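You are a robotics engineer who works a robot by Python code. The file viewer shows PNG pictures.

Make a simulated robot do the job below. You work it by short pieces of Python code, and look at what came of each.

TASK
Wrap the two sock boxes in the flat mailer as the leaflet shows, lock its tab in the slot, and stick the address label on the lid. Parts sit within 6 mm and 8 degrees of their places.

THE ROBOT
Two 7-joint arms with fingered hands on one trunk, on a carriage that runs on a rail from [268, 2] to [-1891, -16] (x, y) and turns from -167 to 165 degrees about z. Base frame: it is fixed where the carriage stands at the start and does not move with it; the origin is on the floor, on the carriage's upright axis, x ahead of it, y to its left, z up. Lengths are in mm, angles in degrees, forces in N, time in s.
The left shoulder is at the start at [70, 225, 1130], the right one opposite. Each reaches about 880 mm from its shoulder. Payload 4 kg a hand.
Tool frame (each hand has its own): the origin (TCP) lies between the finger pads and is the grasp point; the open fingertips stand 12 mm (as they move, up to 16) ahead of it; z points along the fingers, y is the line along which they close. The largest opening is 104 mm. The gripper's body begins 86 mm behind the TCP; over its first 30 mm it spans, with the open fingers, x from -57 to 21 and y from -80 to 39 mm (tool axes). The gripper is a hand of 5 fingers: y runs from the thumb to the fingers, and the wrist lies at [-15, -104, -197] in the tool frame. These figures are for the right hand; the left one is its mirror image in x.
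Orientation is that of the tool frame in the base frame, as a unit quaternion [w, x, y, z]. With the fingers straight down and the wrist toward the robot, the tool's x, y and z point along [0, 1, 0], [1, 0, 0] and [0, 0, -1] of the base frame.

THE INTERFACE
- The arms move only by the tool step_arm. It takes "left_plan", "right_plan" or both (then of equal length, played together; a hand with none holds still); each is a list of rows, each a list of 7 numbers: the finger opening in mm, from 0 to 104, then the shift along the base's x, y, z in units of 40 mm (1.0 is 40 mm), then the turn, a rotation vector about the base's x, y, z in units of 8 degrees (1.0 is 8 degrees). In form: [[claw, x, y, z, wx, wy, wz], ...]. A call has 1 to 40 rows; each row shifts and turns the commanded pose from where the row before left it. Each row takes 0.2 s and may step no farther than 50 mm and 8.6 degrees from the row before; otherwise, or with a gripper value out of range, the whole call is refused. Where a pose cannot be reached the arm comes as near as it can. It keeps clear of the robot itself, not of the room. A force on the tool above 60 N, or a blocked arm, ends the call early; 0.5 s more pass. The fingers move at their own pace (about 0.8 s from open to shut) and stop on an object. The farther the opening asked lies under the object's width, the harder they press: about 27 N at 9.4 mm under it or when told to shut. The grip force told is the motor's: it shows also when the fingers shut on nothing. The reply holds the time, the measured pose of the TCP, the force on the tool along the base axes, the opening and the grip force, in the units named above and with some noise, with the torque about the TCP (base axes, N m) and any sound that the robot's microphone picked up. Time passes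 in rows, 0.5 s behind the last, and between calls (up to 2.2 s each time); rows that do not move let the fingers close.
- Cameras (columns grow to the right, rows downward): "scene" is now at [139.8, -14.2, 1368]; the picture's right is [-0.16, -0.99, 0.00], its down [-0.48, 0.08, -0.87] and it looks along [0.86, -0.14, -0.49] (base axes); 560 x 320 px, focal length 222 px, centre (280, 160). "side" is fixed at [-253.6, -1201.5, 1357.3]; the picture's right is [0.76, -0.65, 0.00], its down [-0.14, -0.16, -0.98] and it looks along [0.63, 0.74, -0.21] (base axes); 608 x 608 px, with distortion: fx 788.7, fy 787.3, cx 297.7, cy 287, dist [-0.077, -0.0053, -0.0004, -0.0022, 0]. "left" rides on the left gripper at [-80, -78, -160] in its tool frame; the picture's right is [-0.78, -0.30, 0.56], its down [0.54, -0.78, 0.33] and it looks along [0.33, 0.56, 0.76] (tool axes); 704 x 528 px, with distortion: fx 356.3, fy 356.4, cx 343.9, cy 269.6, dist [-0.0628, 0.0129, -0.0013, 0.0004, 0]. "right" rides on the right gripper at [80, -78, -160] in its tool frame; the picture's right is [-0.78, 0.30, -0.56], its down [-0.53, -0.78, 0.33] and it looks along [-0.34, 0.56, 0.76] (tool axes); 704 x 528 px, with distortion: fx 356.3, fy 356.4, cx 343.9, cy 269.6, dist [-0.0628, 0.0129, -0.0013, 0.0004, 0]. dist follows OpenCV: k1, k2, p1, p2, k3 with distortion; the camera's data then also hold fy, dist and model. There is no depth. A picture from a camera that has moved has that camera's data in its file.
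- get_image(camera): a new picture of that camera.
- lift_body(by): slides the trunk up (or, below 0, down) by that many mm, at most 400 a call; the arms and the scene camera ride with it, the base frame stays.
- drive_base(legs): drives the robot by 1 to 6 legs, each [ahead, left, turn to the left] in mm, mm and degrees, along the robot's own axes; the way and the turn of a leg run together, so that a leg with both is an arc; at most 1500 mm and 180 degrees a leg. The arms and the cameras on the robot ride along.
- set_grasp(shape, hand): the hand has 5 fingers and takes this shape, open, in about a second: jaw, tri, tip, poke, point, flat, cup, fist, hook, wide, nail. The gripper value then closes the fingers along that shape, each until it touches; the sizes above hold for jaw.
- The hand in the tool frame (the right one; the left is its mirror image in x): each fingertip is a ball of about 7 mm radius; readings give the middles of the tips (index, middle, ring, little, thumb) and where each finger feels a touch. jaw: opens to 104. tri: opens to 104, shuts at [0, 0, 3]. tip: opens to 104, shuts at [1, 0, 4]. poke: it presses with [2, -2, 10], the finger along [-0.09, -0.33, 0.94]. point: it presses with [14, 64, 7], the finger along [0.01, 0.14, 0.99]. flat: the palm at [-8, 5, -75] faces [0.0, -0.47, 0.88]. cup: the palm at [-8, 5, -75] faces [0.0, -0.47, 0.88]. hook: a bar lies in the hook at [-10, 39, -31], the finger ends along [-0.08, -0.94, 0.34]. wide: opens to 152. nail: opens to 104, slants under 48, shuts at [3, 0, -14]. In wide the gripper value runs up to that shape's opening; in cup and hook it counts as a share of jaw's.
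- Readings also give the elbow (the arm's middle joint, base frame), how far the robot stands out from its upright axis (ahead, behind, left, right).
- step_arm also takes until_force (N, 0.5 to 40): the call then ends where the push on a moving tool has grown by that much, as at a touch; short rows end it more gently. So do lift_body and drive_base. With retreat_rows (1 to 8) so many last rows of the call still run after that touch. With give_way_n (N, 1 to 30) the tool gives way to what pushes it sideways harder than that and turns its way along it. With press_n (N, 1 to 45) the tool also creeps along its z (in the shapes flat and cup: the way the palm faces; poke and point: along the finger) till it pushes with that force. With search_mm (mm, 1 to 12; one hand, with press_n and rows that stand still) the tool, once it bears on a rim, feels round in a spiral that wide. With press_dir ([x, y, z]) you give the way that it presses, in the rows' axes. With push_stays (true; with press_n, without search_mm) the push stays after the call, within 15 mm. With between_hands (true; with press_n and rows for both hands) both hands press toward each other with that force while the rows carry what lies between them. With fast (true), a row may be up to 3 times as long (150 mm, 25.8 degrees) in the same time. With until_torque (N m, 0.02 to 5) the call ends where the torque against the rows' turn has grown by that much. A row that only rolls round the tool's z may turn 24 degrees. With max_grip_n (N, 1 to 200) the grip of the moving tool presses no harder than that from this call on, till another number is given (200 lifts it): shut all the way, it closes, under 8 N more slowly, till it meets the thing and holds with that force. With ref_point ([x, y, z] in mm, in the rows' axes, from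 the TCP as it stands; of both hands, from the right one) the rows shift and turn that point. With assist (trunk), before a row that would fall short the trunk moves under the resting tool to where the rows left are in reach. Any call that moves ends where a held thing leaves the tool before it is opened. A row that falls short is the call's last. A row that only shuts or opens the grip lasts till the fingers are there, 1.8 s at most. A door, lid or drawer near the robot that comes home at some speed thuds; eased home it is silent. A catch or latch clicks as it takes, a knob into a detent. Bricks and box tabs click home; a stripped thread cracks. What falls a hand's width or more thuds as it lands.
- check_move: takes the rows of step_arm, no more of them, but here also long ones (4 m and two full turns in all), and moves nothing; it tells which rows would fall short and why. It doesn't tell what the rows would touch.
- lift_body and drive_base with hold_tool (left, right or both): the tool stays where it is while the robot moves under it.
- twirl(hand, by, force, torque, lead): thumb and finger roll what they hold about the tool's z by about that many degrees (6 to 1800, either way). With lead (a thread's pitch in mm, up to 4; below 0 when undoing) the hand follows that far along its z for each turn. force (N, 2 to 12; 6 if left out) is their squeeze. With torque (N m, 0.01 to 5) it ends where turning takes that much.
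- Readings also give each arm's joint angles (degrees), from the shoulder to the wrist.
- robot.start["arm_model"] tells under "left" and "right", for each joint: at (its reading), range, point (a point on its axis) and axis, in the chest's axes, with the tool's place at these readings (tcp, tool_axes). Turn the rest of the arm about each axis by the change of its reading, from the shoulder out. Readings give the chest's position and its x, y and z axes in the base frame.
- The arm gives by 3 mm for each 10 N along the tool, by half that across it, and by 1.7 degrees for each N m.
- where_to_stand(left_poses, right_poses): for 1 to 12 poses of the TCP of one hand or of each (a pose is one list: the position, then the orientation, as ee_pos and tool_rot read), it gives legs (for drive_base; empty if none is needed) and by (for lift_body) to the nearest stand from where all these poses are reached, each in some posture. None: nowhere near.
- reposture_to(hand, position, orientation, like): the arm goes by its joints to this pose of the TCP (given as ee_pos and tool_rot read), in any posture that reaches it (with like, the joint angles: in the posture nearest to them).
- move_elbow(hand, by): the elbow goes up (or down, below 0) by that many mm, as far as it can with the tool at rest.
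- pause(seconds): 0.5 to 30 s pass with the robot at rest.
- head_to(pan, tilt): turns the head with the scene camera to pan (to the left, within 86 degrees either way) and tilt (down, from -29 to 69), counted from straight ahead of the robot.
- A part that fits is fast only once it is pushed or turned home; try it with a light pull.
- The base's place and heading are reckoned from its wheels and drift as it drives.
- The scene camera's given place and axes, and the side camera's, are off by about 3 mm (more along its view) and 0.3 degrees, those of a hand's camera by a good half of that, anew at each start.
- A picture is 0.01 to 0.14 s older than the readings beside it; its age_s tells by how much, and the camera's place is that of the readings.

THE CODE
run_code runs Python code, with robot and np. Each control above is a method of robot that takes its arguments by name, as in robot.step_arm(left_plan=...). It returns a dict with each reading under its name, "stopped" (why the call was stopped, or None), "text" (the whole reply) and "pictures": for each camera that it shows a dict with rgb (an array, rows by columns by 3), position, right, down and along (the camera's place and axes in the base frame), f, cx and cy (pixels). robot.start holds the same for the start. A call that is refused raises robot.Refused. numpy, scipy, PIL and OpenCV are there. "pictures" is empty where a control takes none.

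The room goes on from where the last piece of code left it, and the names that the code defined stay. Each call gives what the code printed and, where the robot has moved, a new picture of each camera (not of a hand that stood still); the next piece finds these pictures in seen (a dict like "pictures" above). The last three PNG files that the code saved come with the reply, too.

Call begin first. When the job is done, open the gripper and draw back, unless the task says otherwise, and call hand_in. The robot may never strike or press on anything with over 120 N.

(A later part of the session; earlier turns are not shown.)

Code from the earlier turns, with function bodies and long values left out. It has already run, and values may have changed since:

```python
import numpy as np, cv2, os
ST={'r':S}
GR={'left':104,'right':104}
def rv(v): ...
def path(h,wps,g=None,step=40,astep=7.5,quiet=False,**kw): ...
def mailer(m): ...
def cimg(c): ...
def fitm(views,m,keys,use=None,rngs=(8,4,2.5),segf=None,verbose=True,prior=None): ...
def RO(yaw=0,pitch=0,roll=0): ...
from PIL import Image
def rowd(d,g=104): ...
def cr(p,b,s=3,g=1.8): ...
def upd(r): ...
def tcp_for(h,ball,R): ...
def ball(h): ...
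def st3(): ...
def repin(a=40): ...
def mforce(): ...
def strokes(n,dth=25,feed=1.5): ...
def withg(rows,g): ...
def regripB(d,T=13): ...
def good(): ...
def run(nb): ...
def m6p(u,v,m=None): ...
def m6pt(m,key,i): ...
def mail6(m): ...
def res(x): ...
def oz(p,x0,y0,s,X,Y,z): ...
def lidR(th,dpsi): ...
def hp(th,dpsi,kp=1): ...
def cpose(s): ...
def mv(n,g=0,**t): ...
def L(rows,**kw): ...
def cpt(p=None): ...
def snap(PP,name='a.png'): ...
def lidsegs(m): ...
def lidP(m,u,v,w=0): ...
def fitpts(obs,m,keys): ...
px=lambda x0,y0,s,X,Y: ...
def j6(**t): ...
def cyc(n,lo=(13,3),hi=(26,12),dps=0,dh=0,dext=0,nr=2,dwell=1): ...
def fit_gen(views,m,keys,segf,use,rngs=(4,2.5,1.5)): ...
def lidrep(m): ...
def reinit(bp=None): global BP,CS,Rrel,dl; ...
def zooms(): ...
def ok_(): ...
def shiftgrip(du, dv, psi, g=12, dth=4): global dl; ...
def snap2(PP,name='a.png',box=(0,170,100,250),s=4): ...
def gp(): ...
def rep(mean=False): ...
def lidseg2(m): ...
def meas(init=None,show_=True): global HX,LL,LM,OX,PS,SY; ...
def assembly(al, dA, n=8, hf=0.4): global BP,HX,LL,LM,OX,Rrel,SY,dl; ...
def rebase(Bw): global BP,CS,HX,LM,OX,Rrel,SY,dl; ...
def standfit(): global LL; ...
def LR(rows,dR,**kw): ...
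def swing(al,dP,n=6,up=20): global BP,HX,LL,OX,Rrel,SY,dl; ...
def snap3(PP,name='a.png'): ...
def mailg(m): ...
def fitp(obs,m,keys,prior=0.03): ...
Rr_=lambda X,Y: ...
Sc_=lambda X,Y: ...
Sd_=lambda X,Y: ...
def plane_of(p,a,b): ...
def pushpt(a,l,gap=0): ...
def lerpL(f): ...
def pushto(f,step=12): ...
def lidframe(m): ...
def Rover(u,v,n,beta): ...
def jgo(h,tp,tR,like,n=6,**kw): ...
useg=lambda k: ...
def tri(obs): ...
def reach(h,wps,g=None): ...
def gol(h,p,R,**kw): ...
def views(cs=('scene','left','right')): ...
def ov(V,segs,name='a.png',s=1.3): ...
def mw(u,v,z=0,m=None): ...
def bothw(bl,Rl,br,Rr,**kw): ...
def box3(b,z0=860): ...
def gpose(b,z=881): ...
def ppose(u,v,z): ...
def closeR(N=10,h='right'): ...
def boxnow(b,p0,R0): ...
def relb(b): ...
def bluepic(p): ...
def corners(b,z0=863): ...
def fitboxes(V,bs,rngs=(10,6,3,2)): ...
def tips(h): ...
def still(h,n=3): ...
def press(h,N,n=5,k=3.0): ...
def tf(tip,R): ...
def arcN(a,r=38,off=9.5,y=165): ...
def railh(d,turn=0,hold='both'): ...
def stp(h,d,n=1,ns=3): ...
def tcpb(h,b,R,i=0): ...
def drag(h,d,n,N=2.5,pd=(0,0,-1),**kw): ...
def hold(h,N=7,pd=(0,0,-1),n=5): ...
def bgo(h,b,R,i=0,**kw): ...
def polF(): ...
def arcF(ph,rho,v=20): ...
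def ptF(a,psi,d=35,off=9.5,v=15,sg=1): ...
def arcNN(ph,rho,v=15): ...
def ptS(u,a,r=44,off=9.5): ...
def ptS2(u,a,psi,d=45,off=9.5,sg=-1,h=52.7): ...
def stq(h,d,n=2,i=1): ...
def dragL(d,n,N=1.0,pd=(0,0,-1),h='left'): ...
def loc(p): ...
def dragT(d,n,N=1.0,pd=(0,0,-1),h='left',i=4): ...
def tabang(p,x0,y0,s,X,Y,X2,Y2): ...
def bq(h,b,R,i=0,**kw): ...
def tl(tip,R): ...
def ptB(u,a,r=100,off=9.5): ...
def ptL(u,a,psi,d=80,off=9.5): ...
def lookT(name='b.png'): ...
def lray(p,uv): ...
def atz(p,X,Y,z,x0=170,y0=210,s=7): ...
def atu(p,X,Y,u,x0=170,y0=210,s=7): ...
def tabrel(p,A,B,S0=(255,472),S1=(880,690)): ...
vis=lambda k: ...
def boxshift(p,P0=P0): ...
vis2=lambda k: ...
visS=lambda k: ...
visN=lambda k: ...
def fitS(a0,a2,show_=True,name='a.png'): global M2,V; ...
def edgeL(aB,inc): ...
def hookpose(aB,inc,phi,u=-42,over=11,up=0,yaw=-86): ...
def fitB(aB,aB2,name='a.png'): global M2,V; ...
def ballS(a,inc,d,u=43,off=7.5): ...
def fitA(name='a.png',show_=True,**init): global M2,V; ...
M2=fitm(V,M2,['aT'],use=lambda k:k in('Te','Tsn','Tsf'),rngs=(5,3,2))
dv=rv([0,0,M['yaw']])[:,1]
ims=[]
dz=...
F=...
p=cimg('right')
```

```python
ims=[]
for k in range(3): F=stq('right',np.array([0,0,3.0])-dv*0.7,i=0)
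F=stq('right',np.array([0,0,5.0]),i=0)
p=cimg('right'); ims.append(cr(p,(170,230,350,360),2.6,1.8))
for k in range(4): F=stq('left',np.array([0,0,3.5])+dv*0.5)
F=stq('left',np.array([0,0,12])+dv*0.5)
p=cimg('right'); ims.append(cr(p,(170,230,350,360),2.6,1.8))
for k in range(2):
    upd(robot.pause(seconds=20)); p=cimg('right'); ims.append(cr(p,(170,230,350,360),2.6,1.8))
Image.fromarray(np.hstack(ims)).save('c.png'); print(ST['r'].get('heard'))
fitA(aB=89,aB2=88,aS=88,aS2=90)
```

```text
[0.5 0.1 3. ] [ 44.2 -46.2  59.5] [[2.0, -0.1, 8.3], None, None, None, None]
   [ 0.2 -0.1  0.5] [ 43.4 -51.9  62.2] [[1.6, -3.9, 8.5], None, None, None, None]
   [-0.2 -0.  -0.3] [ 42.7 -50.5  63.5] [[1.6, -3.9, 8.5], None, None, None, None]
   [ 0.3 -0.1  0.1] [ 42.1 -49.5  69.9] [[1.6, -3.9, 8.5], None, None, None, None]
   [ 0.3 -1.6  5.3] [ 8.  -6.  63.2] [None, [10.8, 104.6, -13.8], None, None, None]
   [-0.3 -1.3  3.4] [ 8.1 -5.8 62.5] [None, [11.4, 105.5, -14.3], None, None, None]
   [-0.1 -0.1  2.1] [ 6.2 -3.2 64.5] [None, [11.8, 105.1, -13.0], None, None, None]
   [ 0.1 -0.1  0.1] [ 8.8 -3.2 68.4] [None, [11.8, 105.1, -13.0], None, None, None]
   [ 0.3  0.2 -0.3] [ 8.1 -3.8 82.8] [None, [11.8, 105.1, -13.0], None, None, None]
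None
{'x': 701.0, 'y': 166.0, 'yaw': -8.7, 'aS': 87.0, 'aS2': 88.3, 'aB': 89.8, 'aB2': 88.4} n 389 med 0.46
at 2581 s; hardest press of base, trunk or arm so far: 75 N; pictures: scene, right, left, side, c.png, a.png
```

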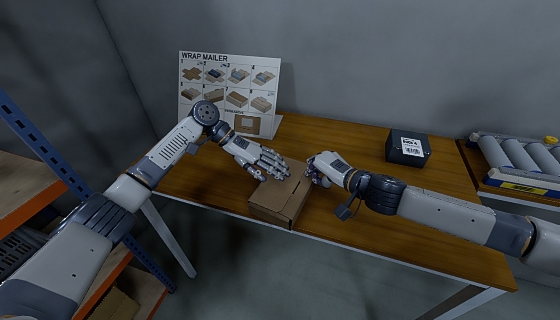

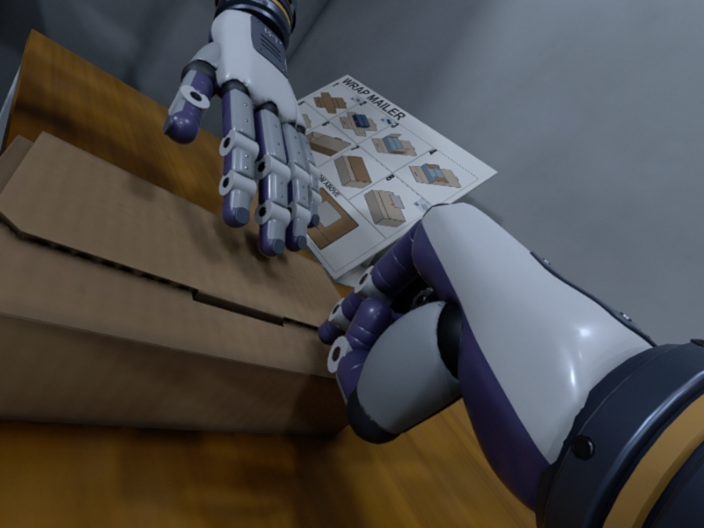

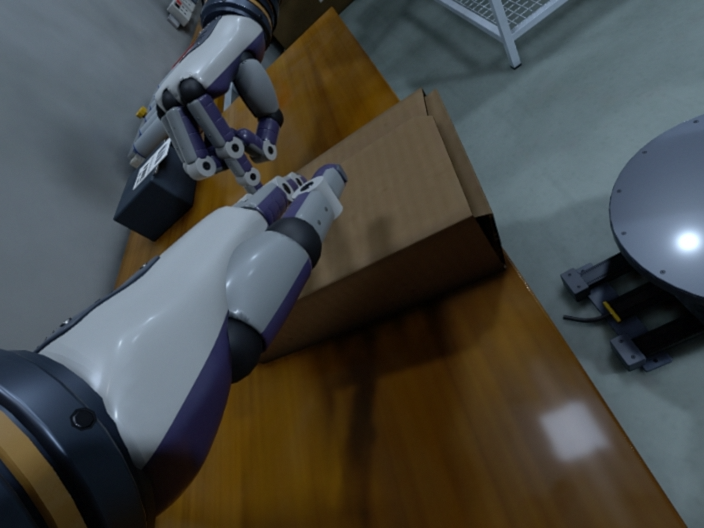

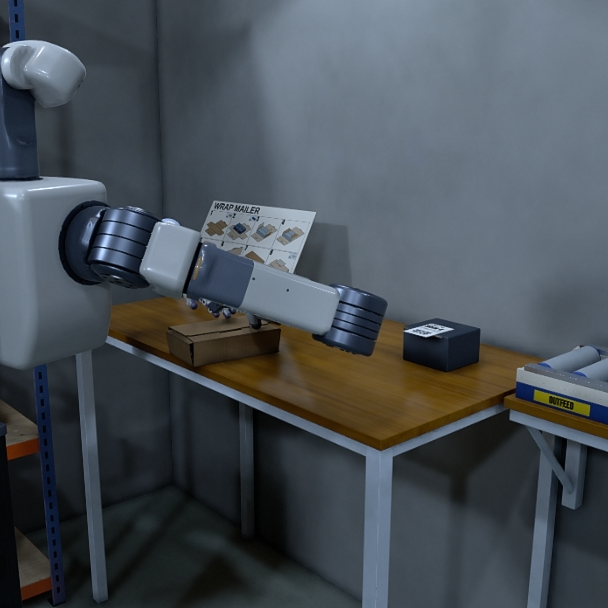

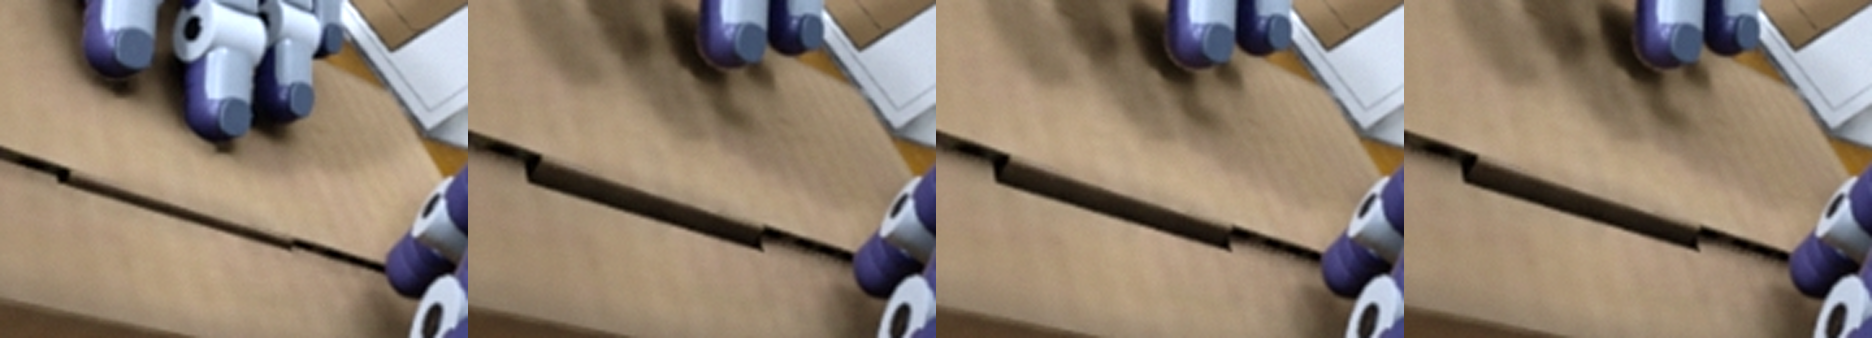

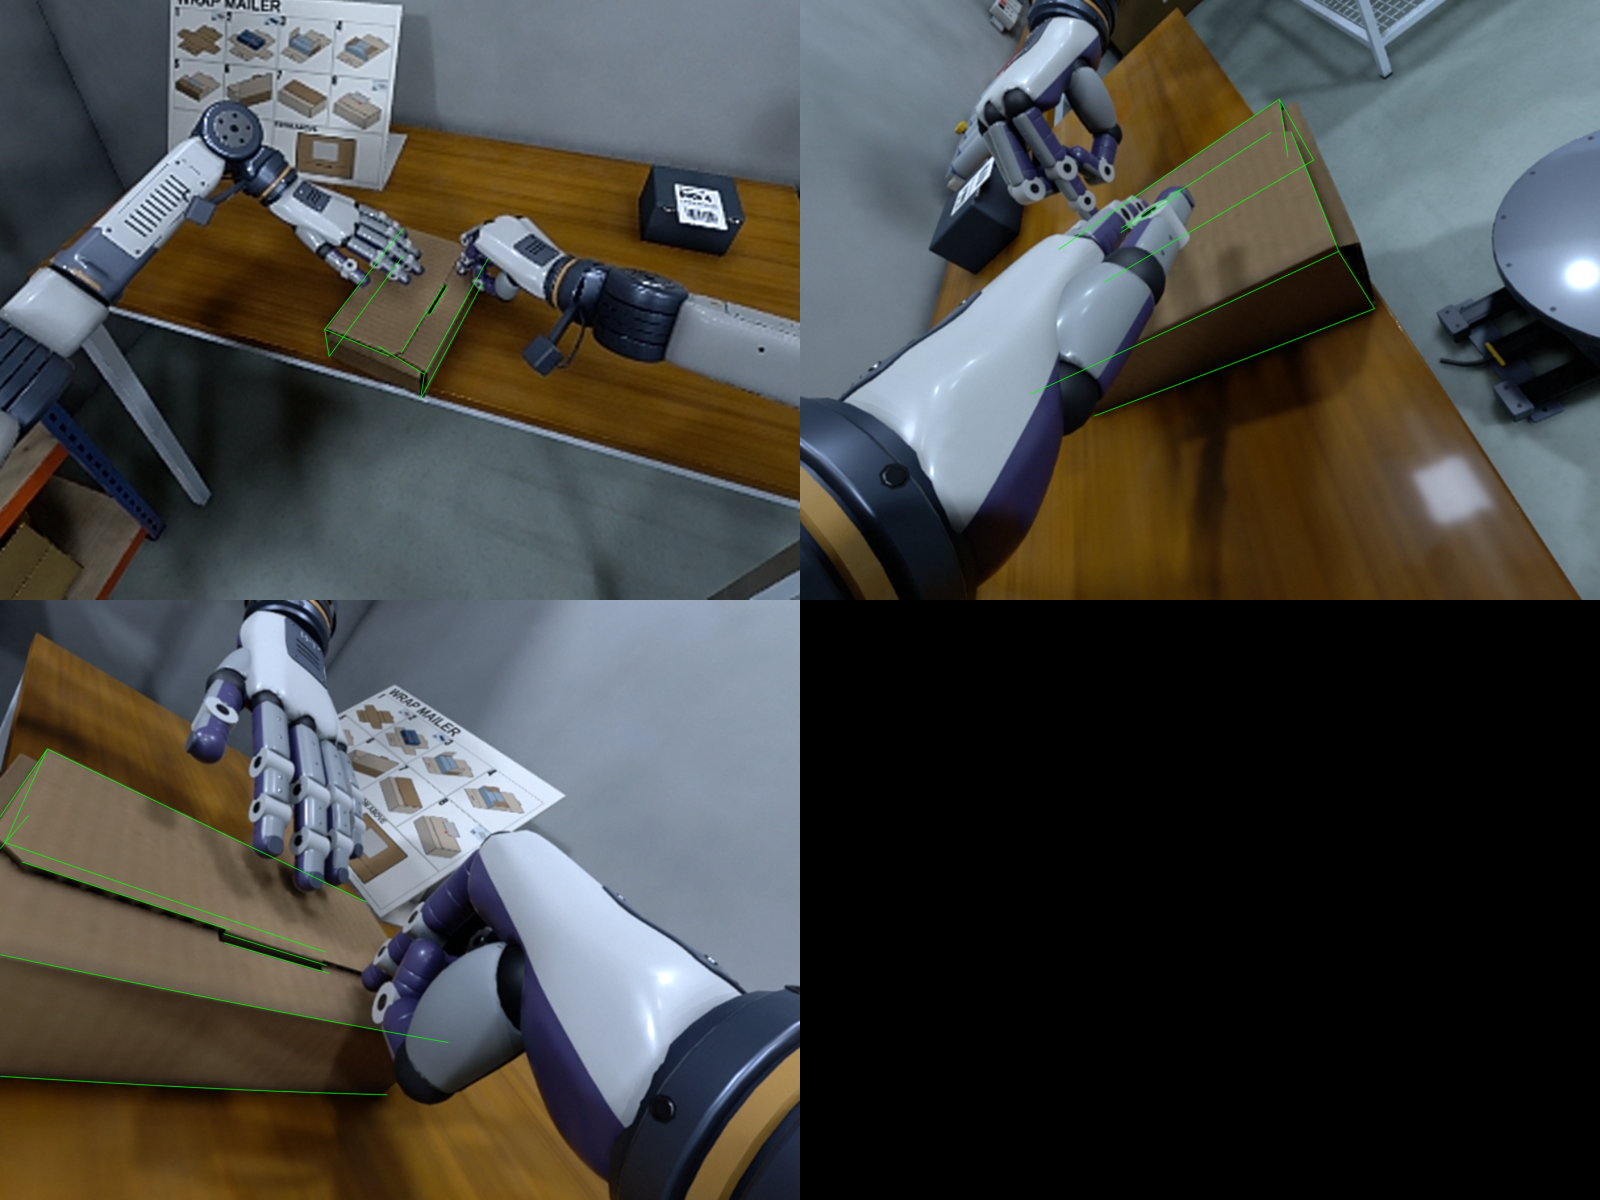

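```python
M=dict(M2); U=rv([0,0,M['yaw']])[:,0]; dv=rv([0,0,M['yaw']])[:,1]
RL=RO(-48,15)
w=[(tcpb('left',mw(-20,20,130),RO(-78,14),2),RO(-78,14)),(tcpb('left',mw(-135,-5,120),RO(-58,15),2),RO(-58,15)),(tcpb('left',mw(-135,-10,40),RL,2),RL)]
if reach('left',w): path('left',w,step=20,quiet=True)
print([loc(t) for t in tips('left')],ST['r']['left_joint angles'],ST['r']['left_elbow'])
V=views()
M2=fitm(V,{**M2,'aN':82,'aN2':98},['aN'],use=lambda k:k in('Nc1','Nwl','Nwr'),rngs=(5,3,2))
RR=RO(45,0,18)
w=[(tcp_for('right',mw(60,-50,110),RO(55,30)),RO(55,30)),(tcp_for('right',mw(135,-10,100),RR),RR)]
if reach('right',w): path('right',w,step=20,astep=5,quiet=True)
print([loc(t) for t in tips('right')],ST['r']['right_joint angles'],ST['r']['right_elbow'])
V=views()
M2=fitm(V,{**M2,'aF':85,'aF2':95},['aF'],use=lambda k:k in('Fc1','Fwl','Fwr'),rngs=(5,3,2))
ov(V,[v for k,v in mailer(M2).items() if k in('Fc1','Fwl','Fwr','Nc1','Nwr','Nwl','Bdf','Bdn','Swf','Sc0')])
```

```text
[array([-165. ,  -44.3,   37. ]), array([-141.4,  -34. ,   35.4]), array([-135.4,  -10.3,   37.7]), array([-140.3,   21.8,   44.1]), array([-217. ,  -37.7,   49. ])] [7.4, 59.0, -33.2, 133.1, 64.3, -44.3, -15.9] [124.8, 526.6, 997.9]
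{'aN': 81.1} n 55 med 0.79
[array([133.6, -10.7,  99. ]), array([152. , -29.5, 143.3]), array([165.1, -42.4, 144.8]), array([174.1, -51.5, 147.1]), array([139.4, -19.1, 141.1])] [94.0, 27.0, -104.3, 69.2, 109.1, -39.9, 11.6] [622.0, -247.3, 1200.5]
{'aF': 83.7} n 48 med 0.5
at 2588 s; hardest press of base, trunk or arm so far: 75 N; pictures: scene, right, left, side, a.png
```

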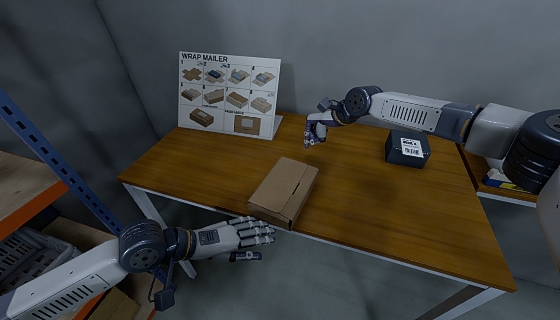

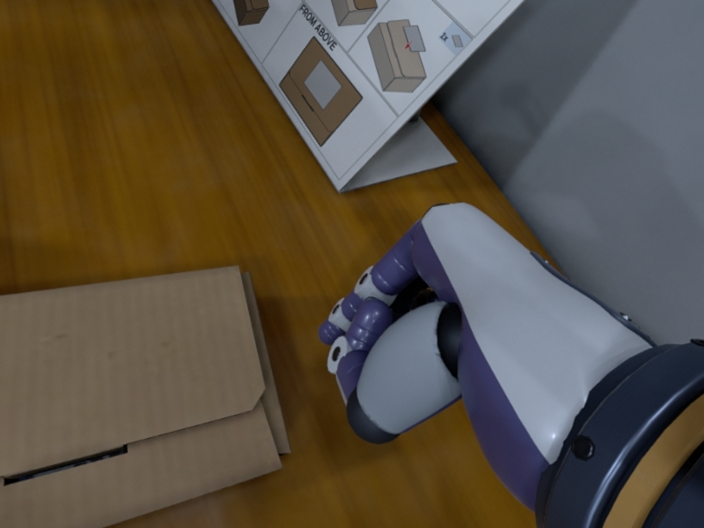

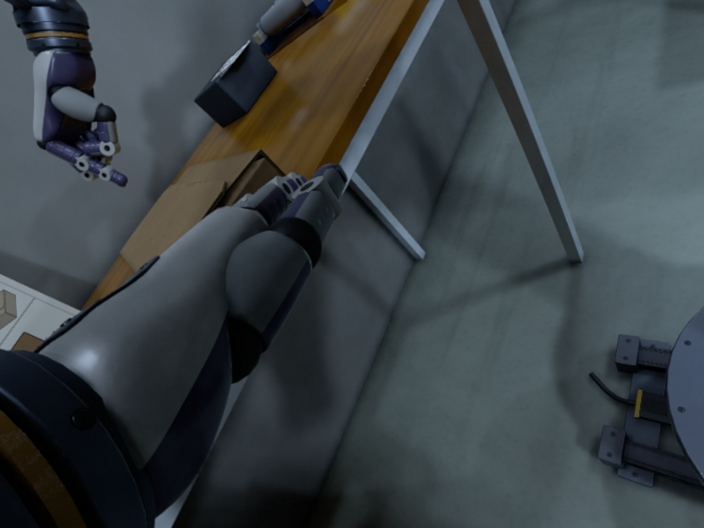

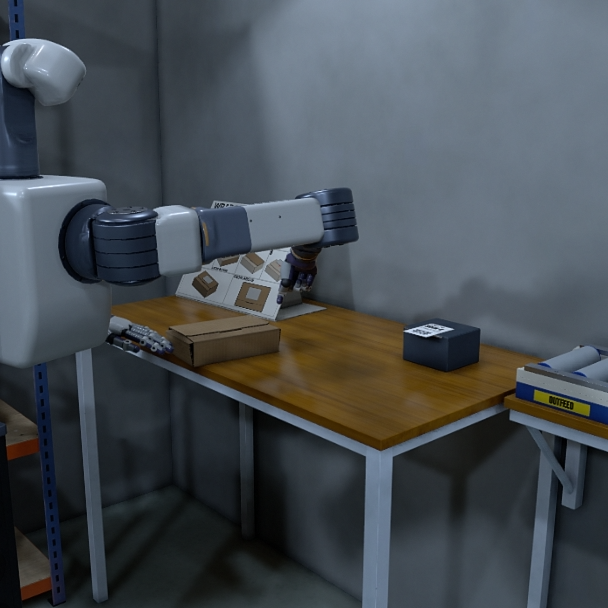

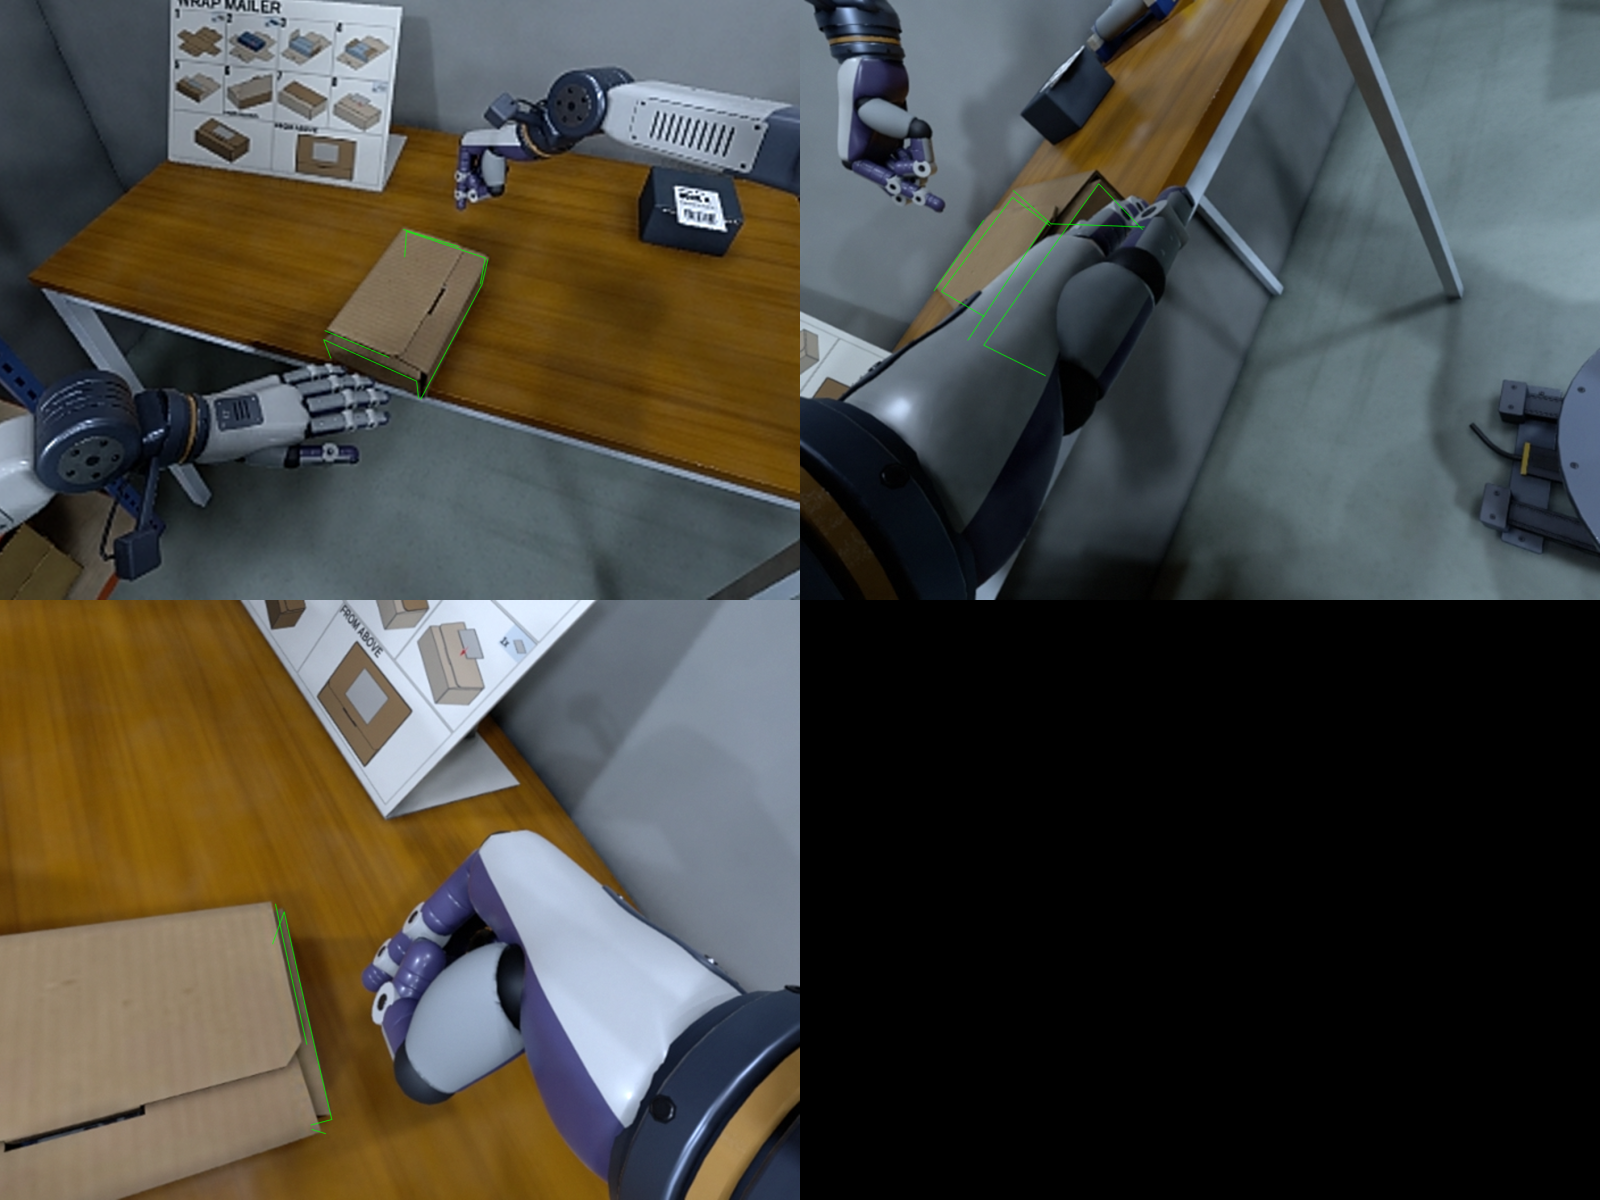

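```python
bq('right',mw(122,-10,38),RR,step=15)
bq('left',mw(-121,-10,38),RL,i=2,step=8)
def sq(a,b,n=2):
    r=upd(robot.step_arm(left_plan=[rowd(U*a/n,GR['left'])]*n+[rowd((0,0,0),GR['left'])]*3,right_plan=[rowd(-U*b/n,GR['right'])]*n+[rowd((0,0,0),GR['right'])]*3))
    fl,fr=np.array(r['left_mean force']),np.array(r['right_mean force'])
    print('L',loc(tips('left')[2]),round(fl@U,1),round(fl@dv,1),' R',loc(ball('right')),round(fr@U,1),round(fr@dv,1),r['right_fingertips'][0],r['stopped']); return -fl@U,fr@U
ims=[]
for k in range(6):
    fl,fr=sq(2.5,2.5)
    if k in(2,5): ims.append(cr(cimg('right'),(100,150,400,480),2,1.5))
    if max(fl,fr)>6.5: break
ims.append(cr(cimg('right'),(100,150,400,480),2,1.5))
Image.fromarray(np.hstack(ims)).save('c.png')
```

```text
None [-0.3  0.1  0. ] [122.   -9.6  37.5] [[1.6, -3.9, 8.5], None, None, None, None]
   None [-0.1  0.2 -0.1] [-120.2   -9.8   39.5] [None, [11.8, 105.1, -13.0], None, None, None]
L [-117.1  -12.2   39. ] -0.2 0.4  R [120.4  -8.5  38.9] 0.1 0.2 [2.2, 0.2, 2.8] None
L [-114.2  -12.6   39.9] -0.3 -0.2  R [117.   -8.6  39.5] 0.1 0.0 [2.2, 0.2, 2.8] None
L [-114.6  -11.4   33.8] -0.3 0.2  R [115.4  -9.4  40. ] -0.1 -0.4 [2.2, 0.2, 2.8] None
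L [-109.2  -12.7   43.4] -0.8 -0.2  R [114.7  -8.   39.3] 0.0 -0.3 [1.9, 1.3, 2.6] None
L [-110.8  -12.3   37.9] -0.5 -0.2  R [111.7  -8.9  40.1] 0.4 0.1 [1.9, 1.3, 2.6] None
L [-106.3  -12.    38. ] -1.6 0.1  R [109.2  -9.5  37.9] 0.8 0.4 [1.9, 0.1, 3.1] None
at 2600 s; hardest press of base, trunk or arm so far: 75 N; pictures: scene, right, left, side, c.png
```

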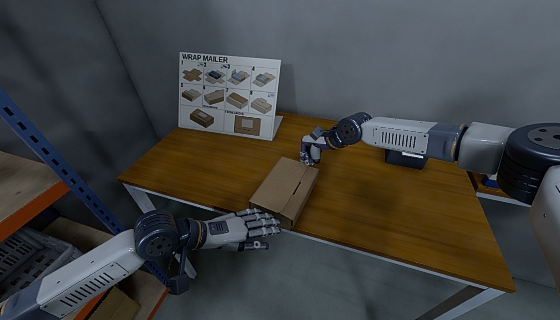

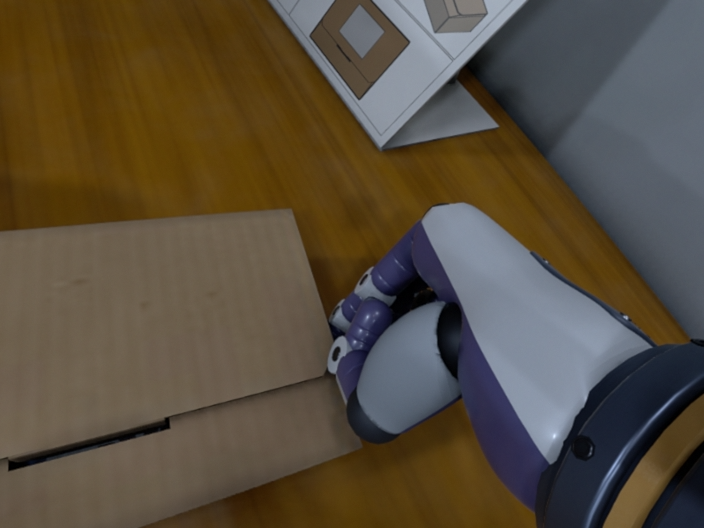

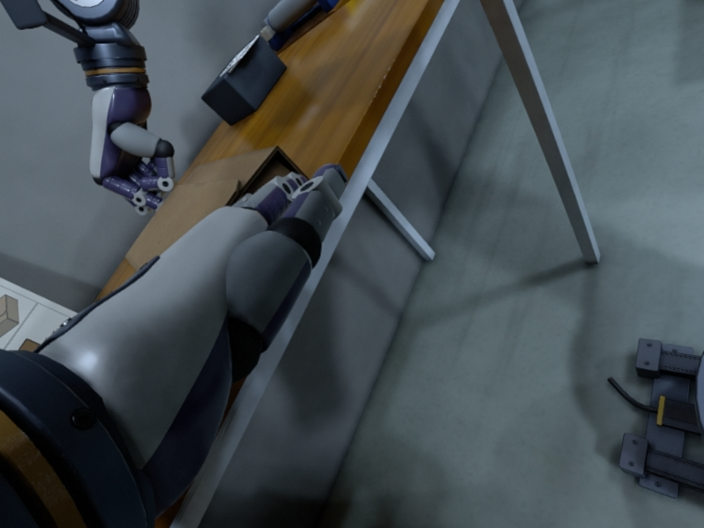

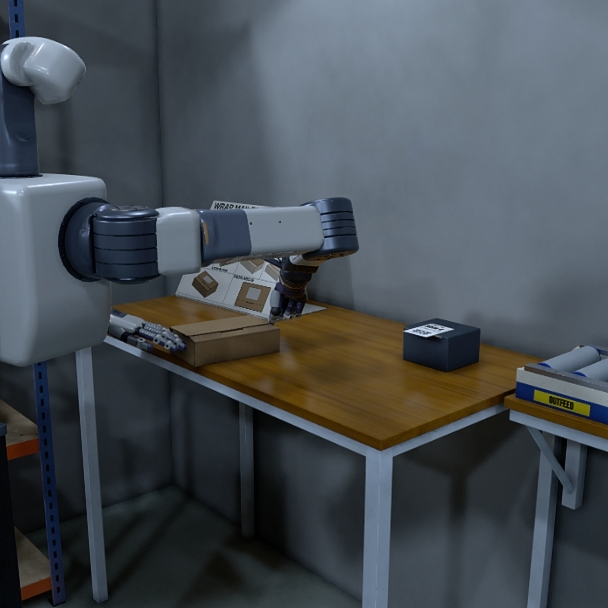

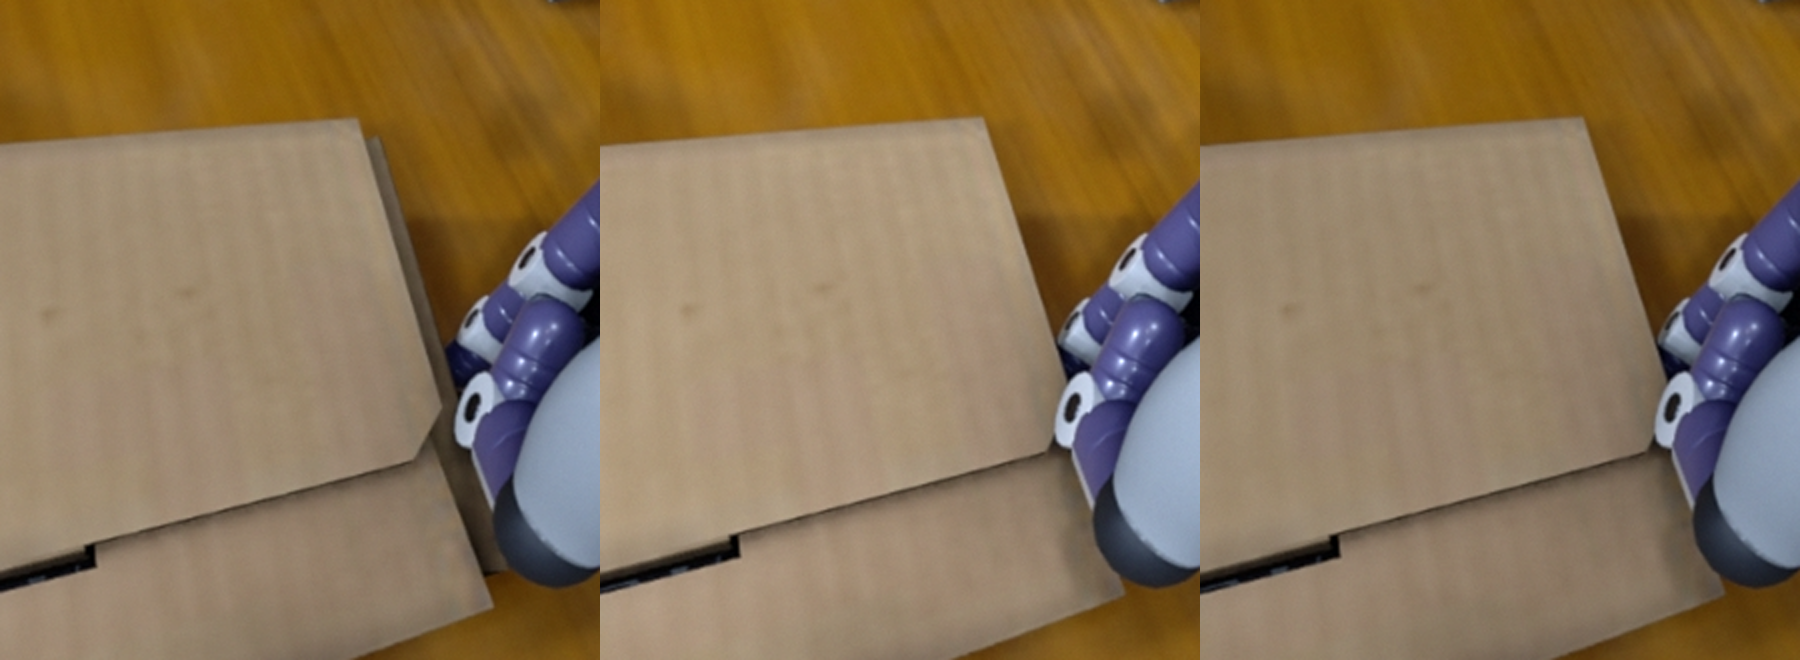

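```python
for k in range(5):
    fl,fr=sq(1.3,1.8)
    if min(fl,fr)>3.2 or max(fl,fr)>4.5: break
print(ST['r']['left_touch'],ST['r']['right_touch'])
V=views()
M3=fitm(V,M2,['x','y','yaw'],use=lambda k:k in('Bdf','Bdn','Bef','Bc1','Sc1','Swn','Sdf'),rngs=(6,4,2))
ov(V,[v for k,v in mailer(M3).items() if k in('Bdf','Bdn','Bef','Bc1','Sc1','Swn','Sdf')])
```

```text
L [-104.8  -12.6   38.8] -3.1 0.5  R [109.1  -7.3  39.4] 2.8 -0.6 [2.7, 2.3, 2.8] None
L [-105.5  -13.7   41.5] -6.4 0.0  R [106.6 -10.7  36.9] 6.4 0.5 [1.4, -0.3, 3.7] None
[None, None, [34.6, 105.2, -23.0], None, None] [[6.2, -3.2, 3.6], None, None, None, None]
{'x': 700.1, 'y': 163.5, 'yaw': -7.2} n 259 med 0.44
at 2603 s; hardest press of base, trunk or arm so far: 75 N; pictures: scene, side, a.png
```

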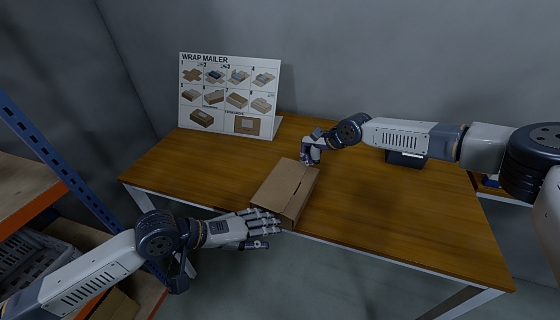

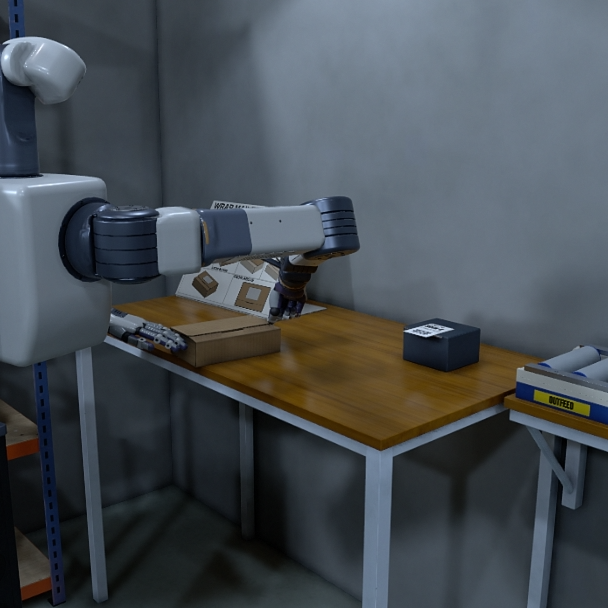

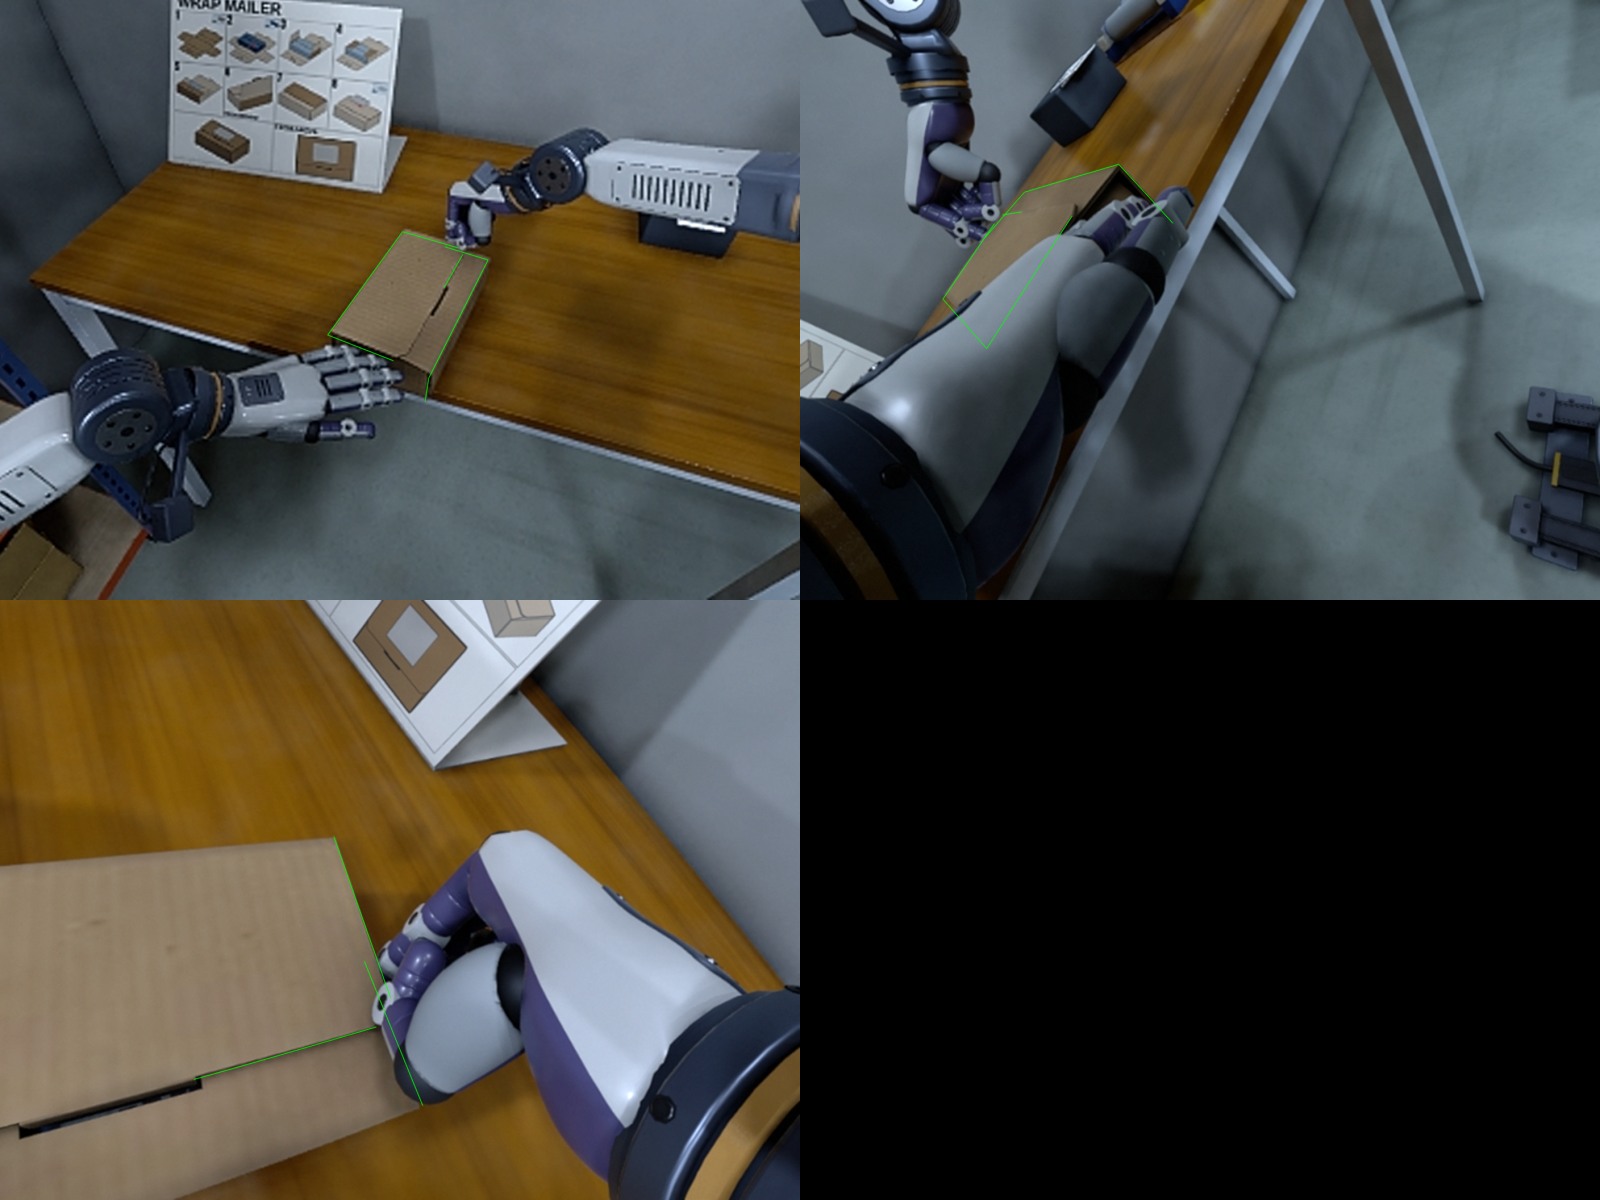

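```python
M=dict(M3);M2=dict(M3); U=rv([0,0,M['yaw']])[:,0]; dv=rv([0,0,M['yaw']])[:,1]
sq(-3,-3); sq(-4,-4); sq(-5,-5); sq(-12,-12,n=3)
upd(robot.pause(seconds=5))
V=views()
useT=lambda k:k in('Bdf','Bdn','Bef','Bc1','Sc1','Swn','Sdf')
M2=fitm(V,M2,['x','y','yaw'],use=useT,rngs=(6,4,2))
d=dict(V); Image.fromarray(cr(d['right'],(200,180,360,480),3,1.5)).save('b.png'); Image.fromarray(np.hstack([cr(d['left'],(190,120,320,220),7,2.2),cr(d['scene'],(235,150,335,250),7,2)])).save('c.png')
```

```text
L [-105.    -4.8   37.5] -3.6 0.3  R [107.8 -10.6  38.8] 3.7 -0.0 [2.1, -1.0, 2.5] None
L [-110.4   -5.3   39.4] -0.6 0.3  R [109.8 -10.7  40.6] 0.2 0.1 [2.6, -2.2, 2.2] None
L [-114.3   -5.4   38.2] -0.2 -0.0  R [114.  -11.4  38.1] 0.6 -0.5 [2.6, -2.2, 2.2] None
L [-125.4   -6.9   38.3] 0.1 -0.0  R [126.9 -11.2  38.4] 0.1 0.3 [2.6, -2.2, 2.2] None
{'x': 701.3, 'y': 166.0, 'yaw': -8.3} n 230 med 0.49
at 2614 s; hardest press of base, trunk or arm so far: 75 N; pictures: scene, right, left, side, b.png, c.png
```

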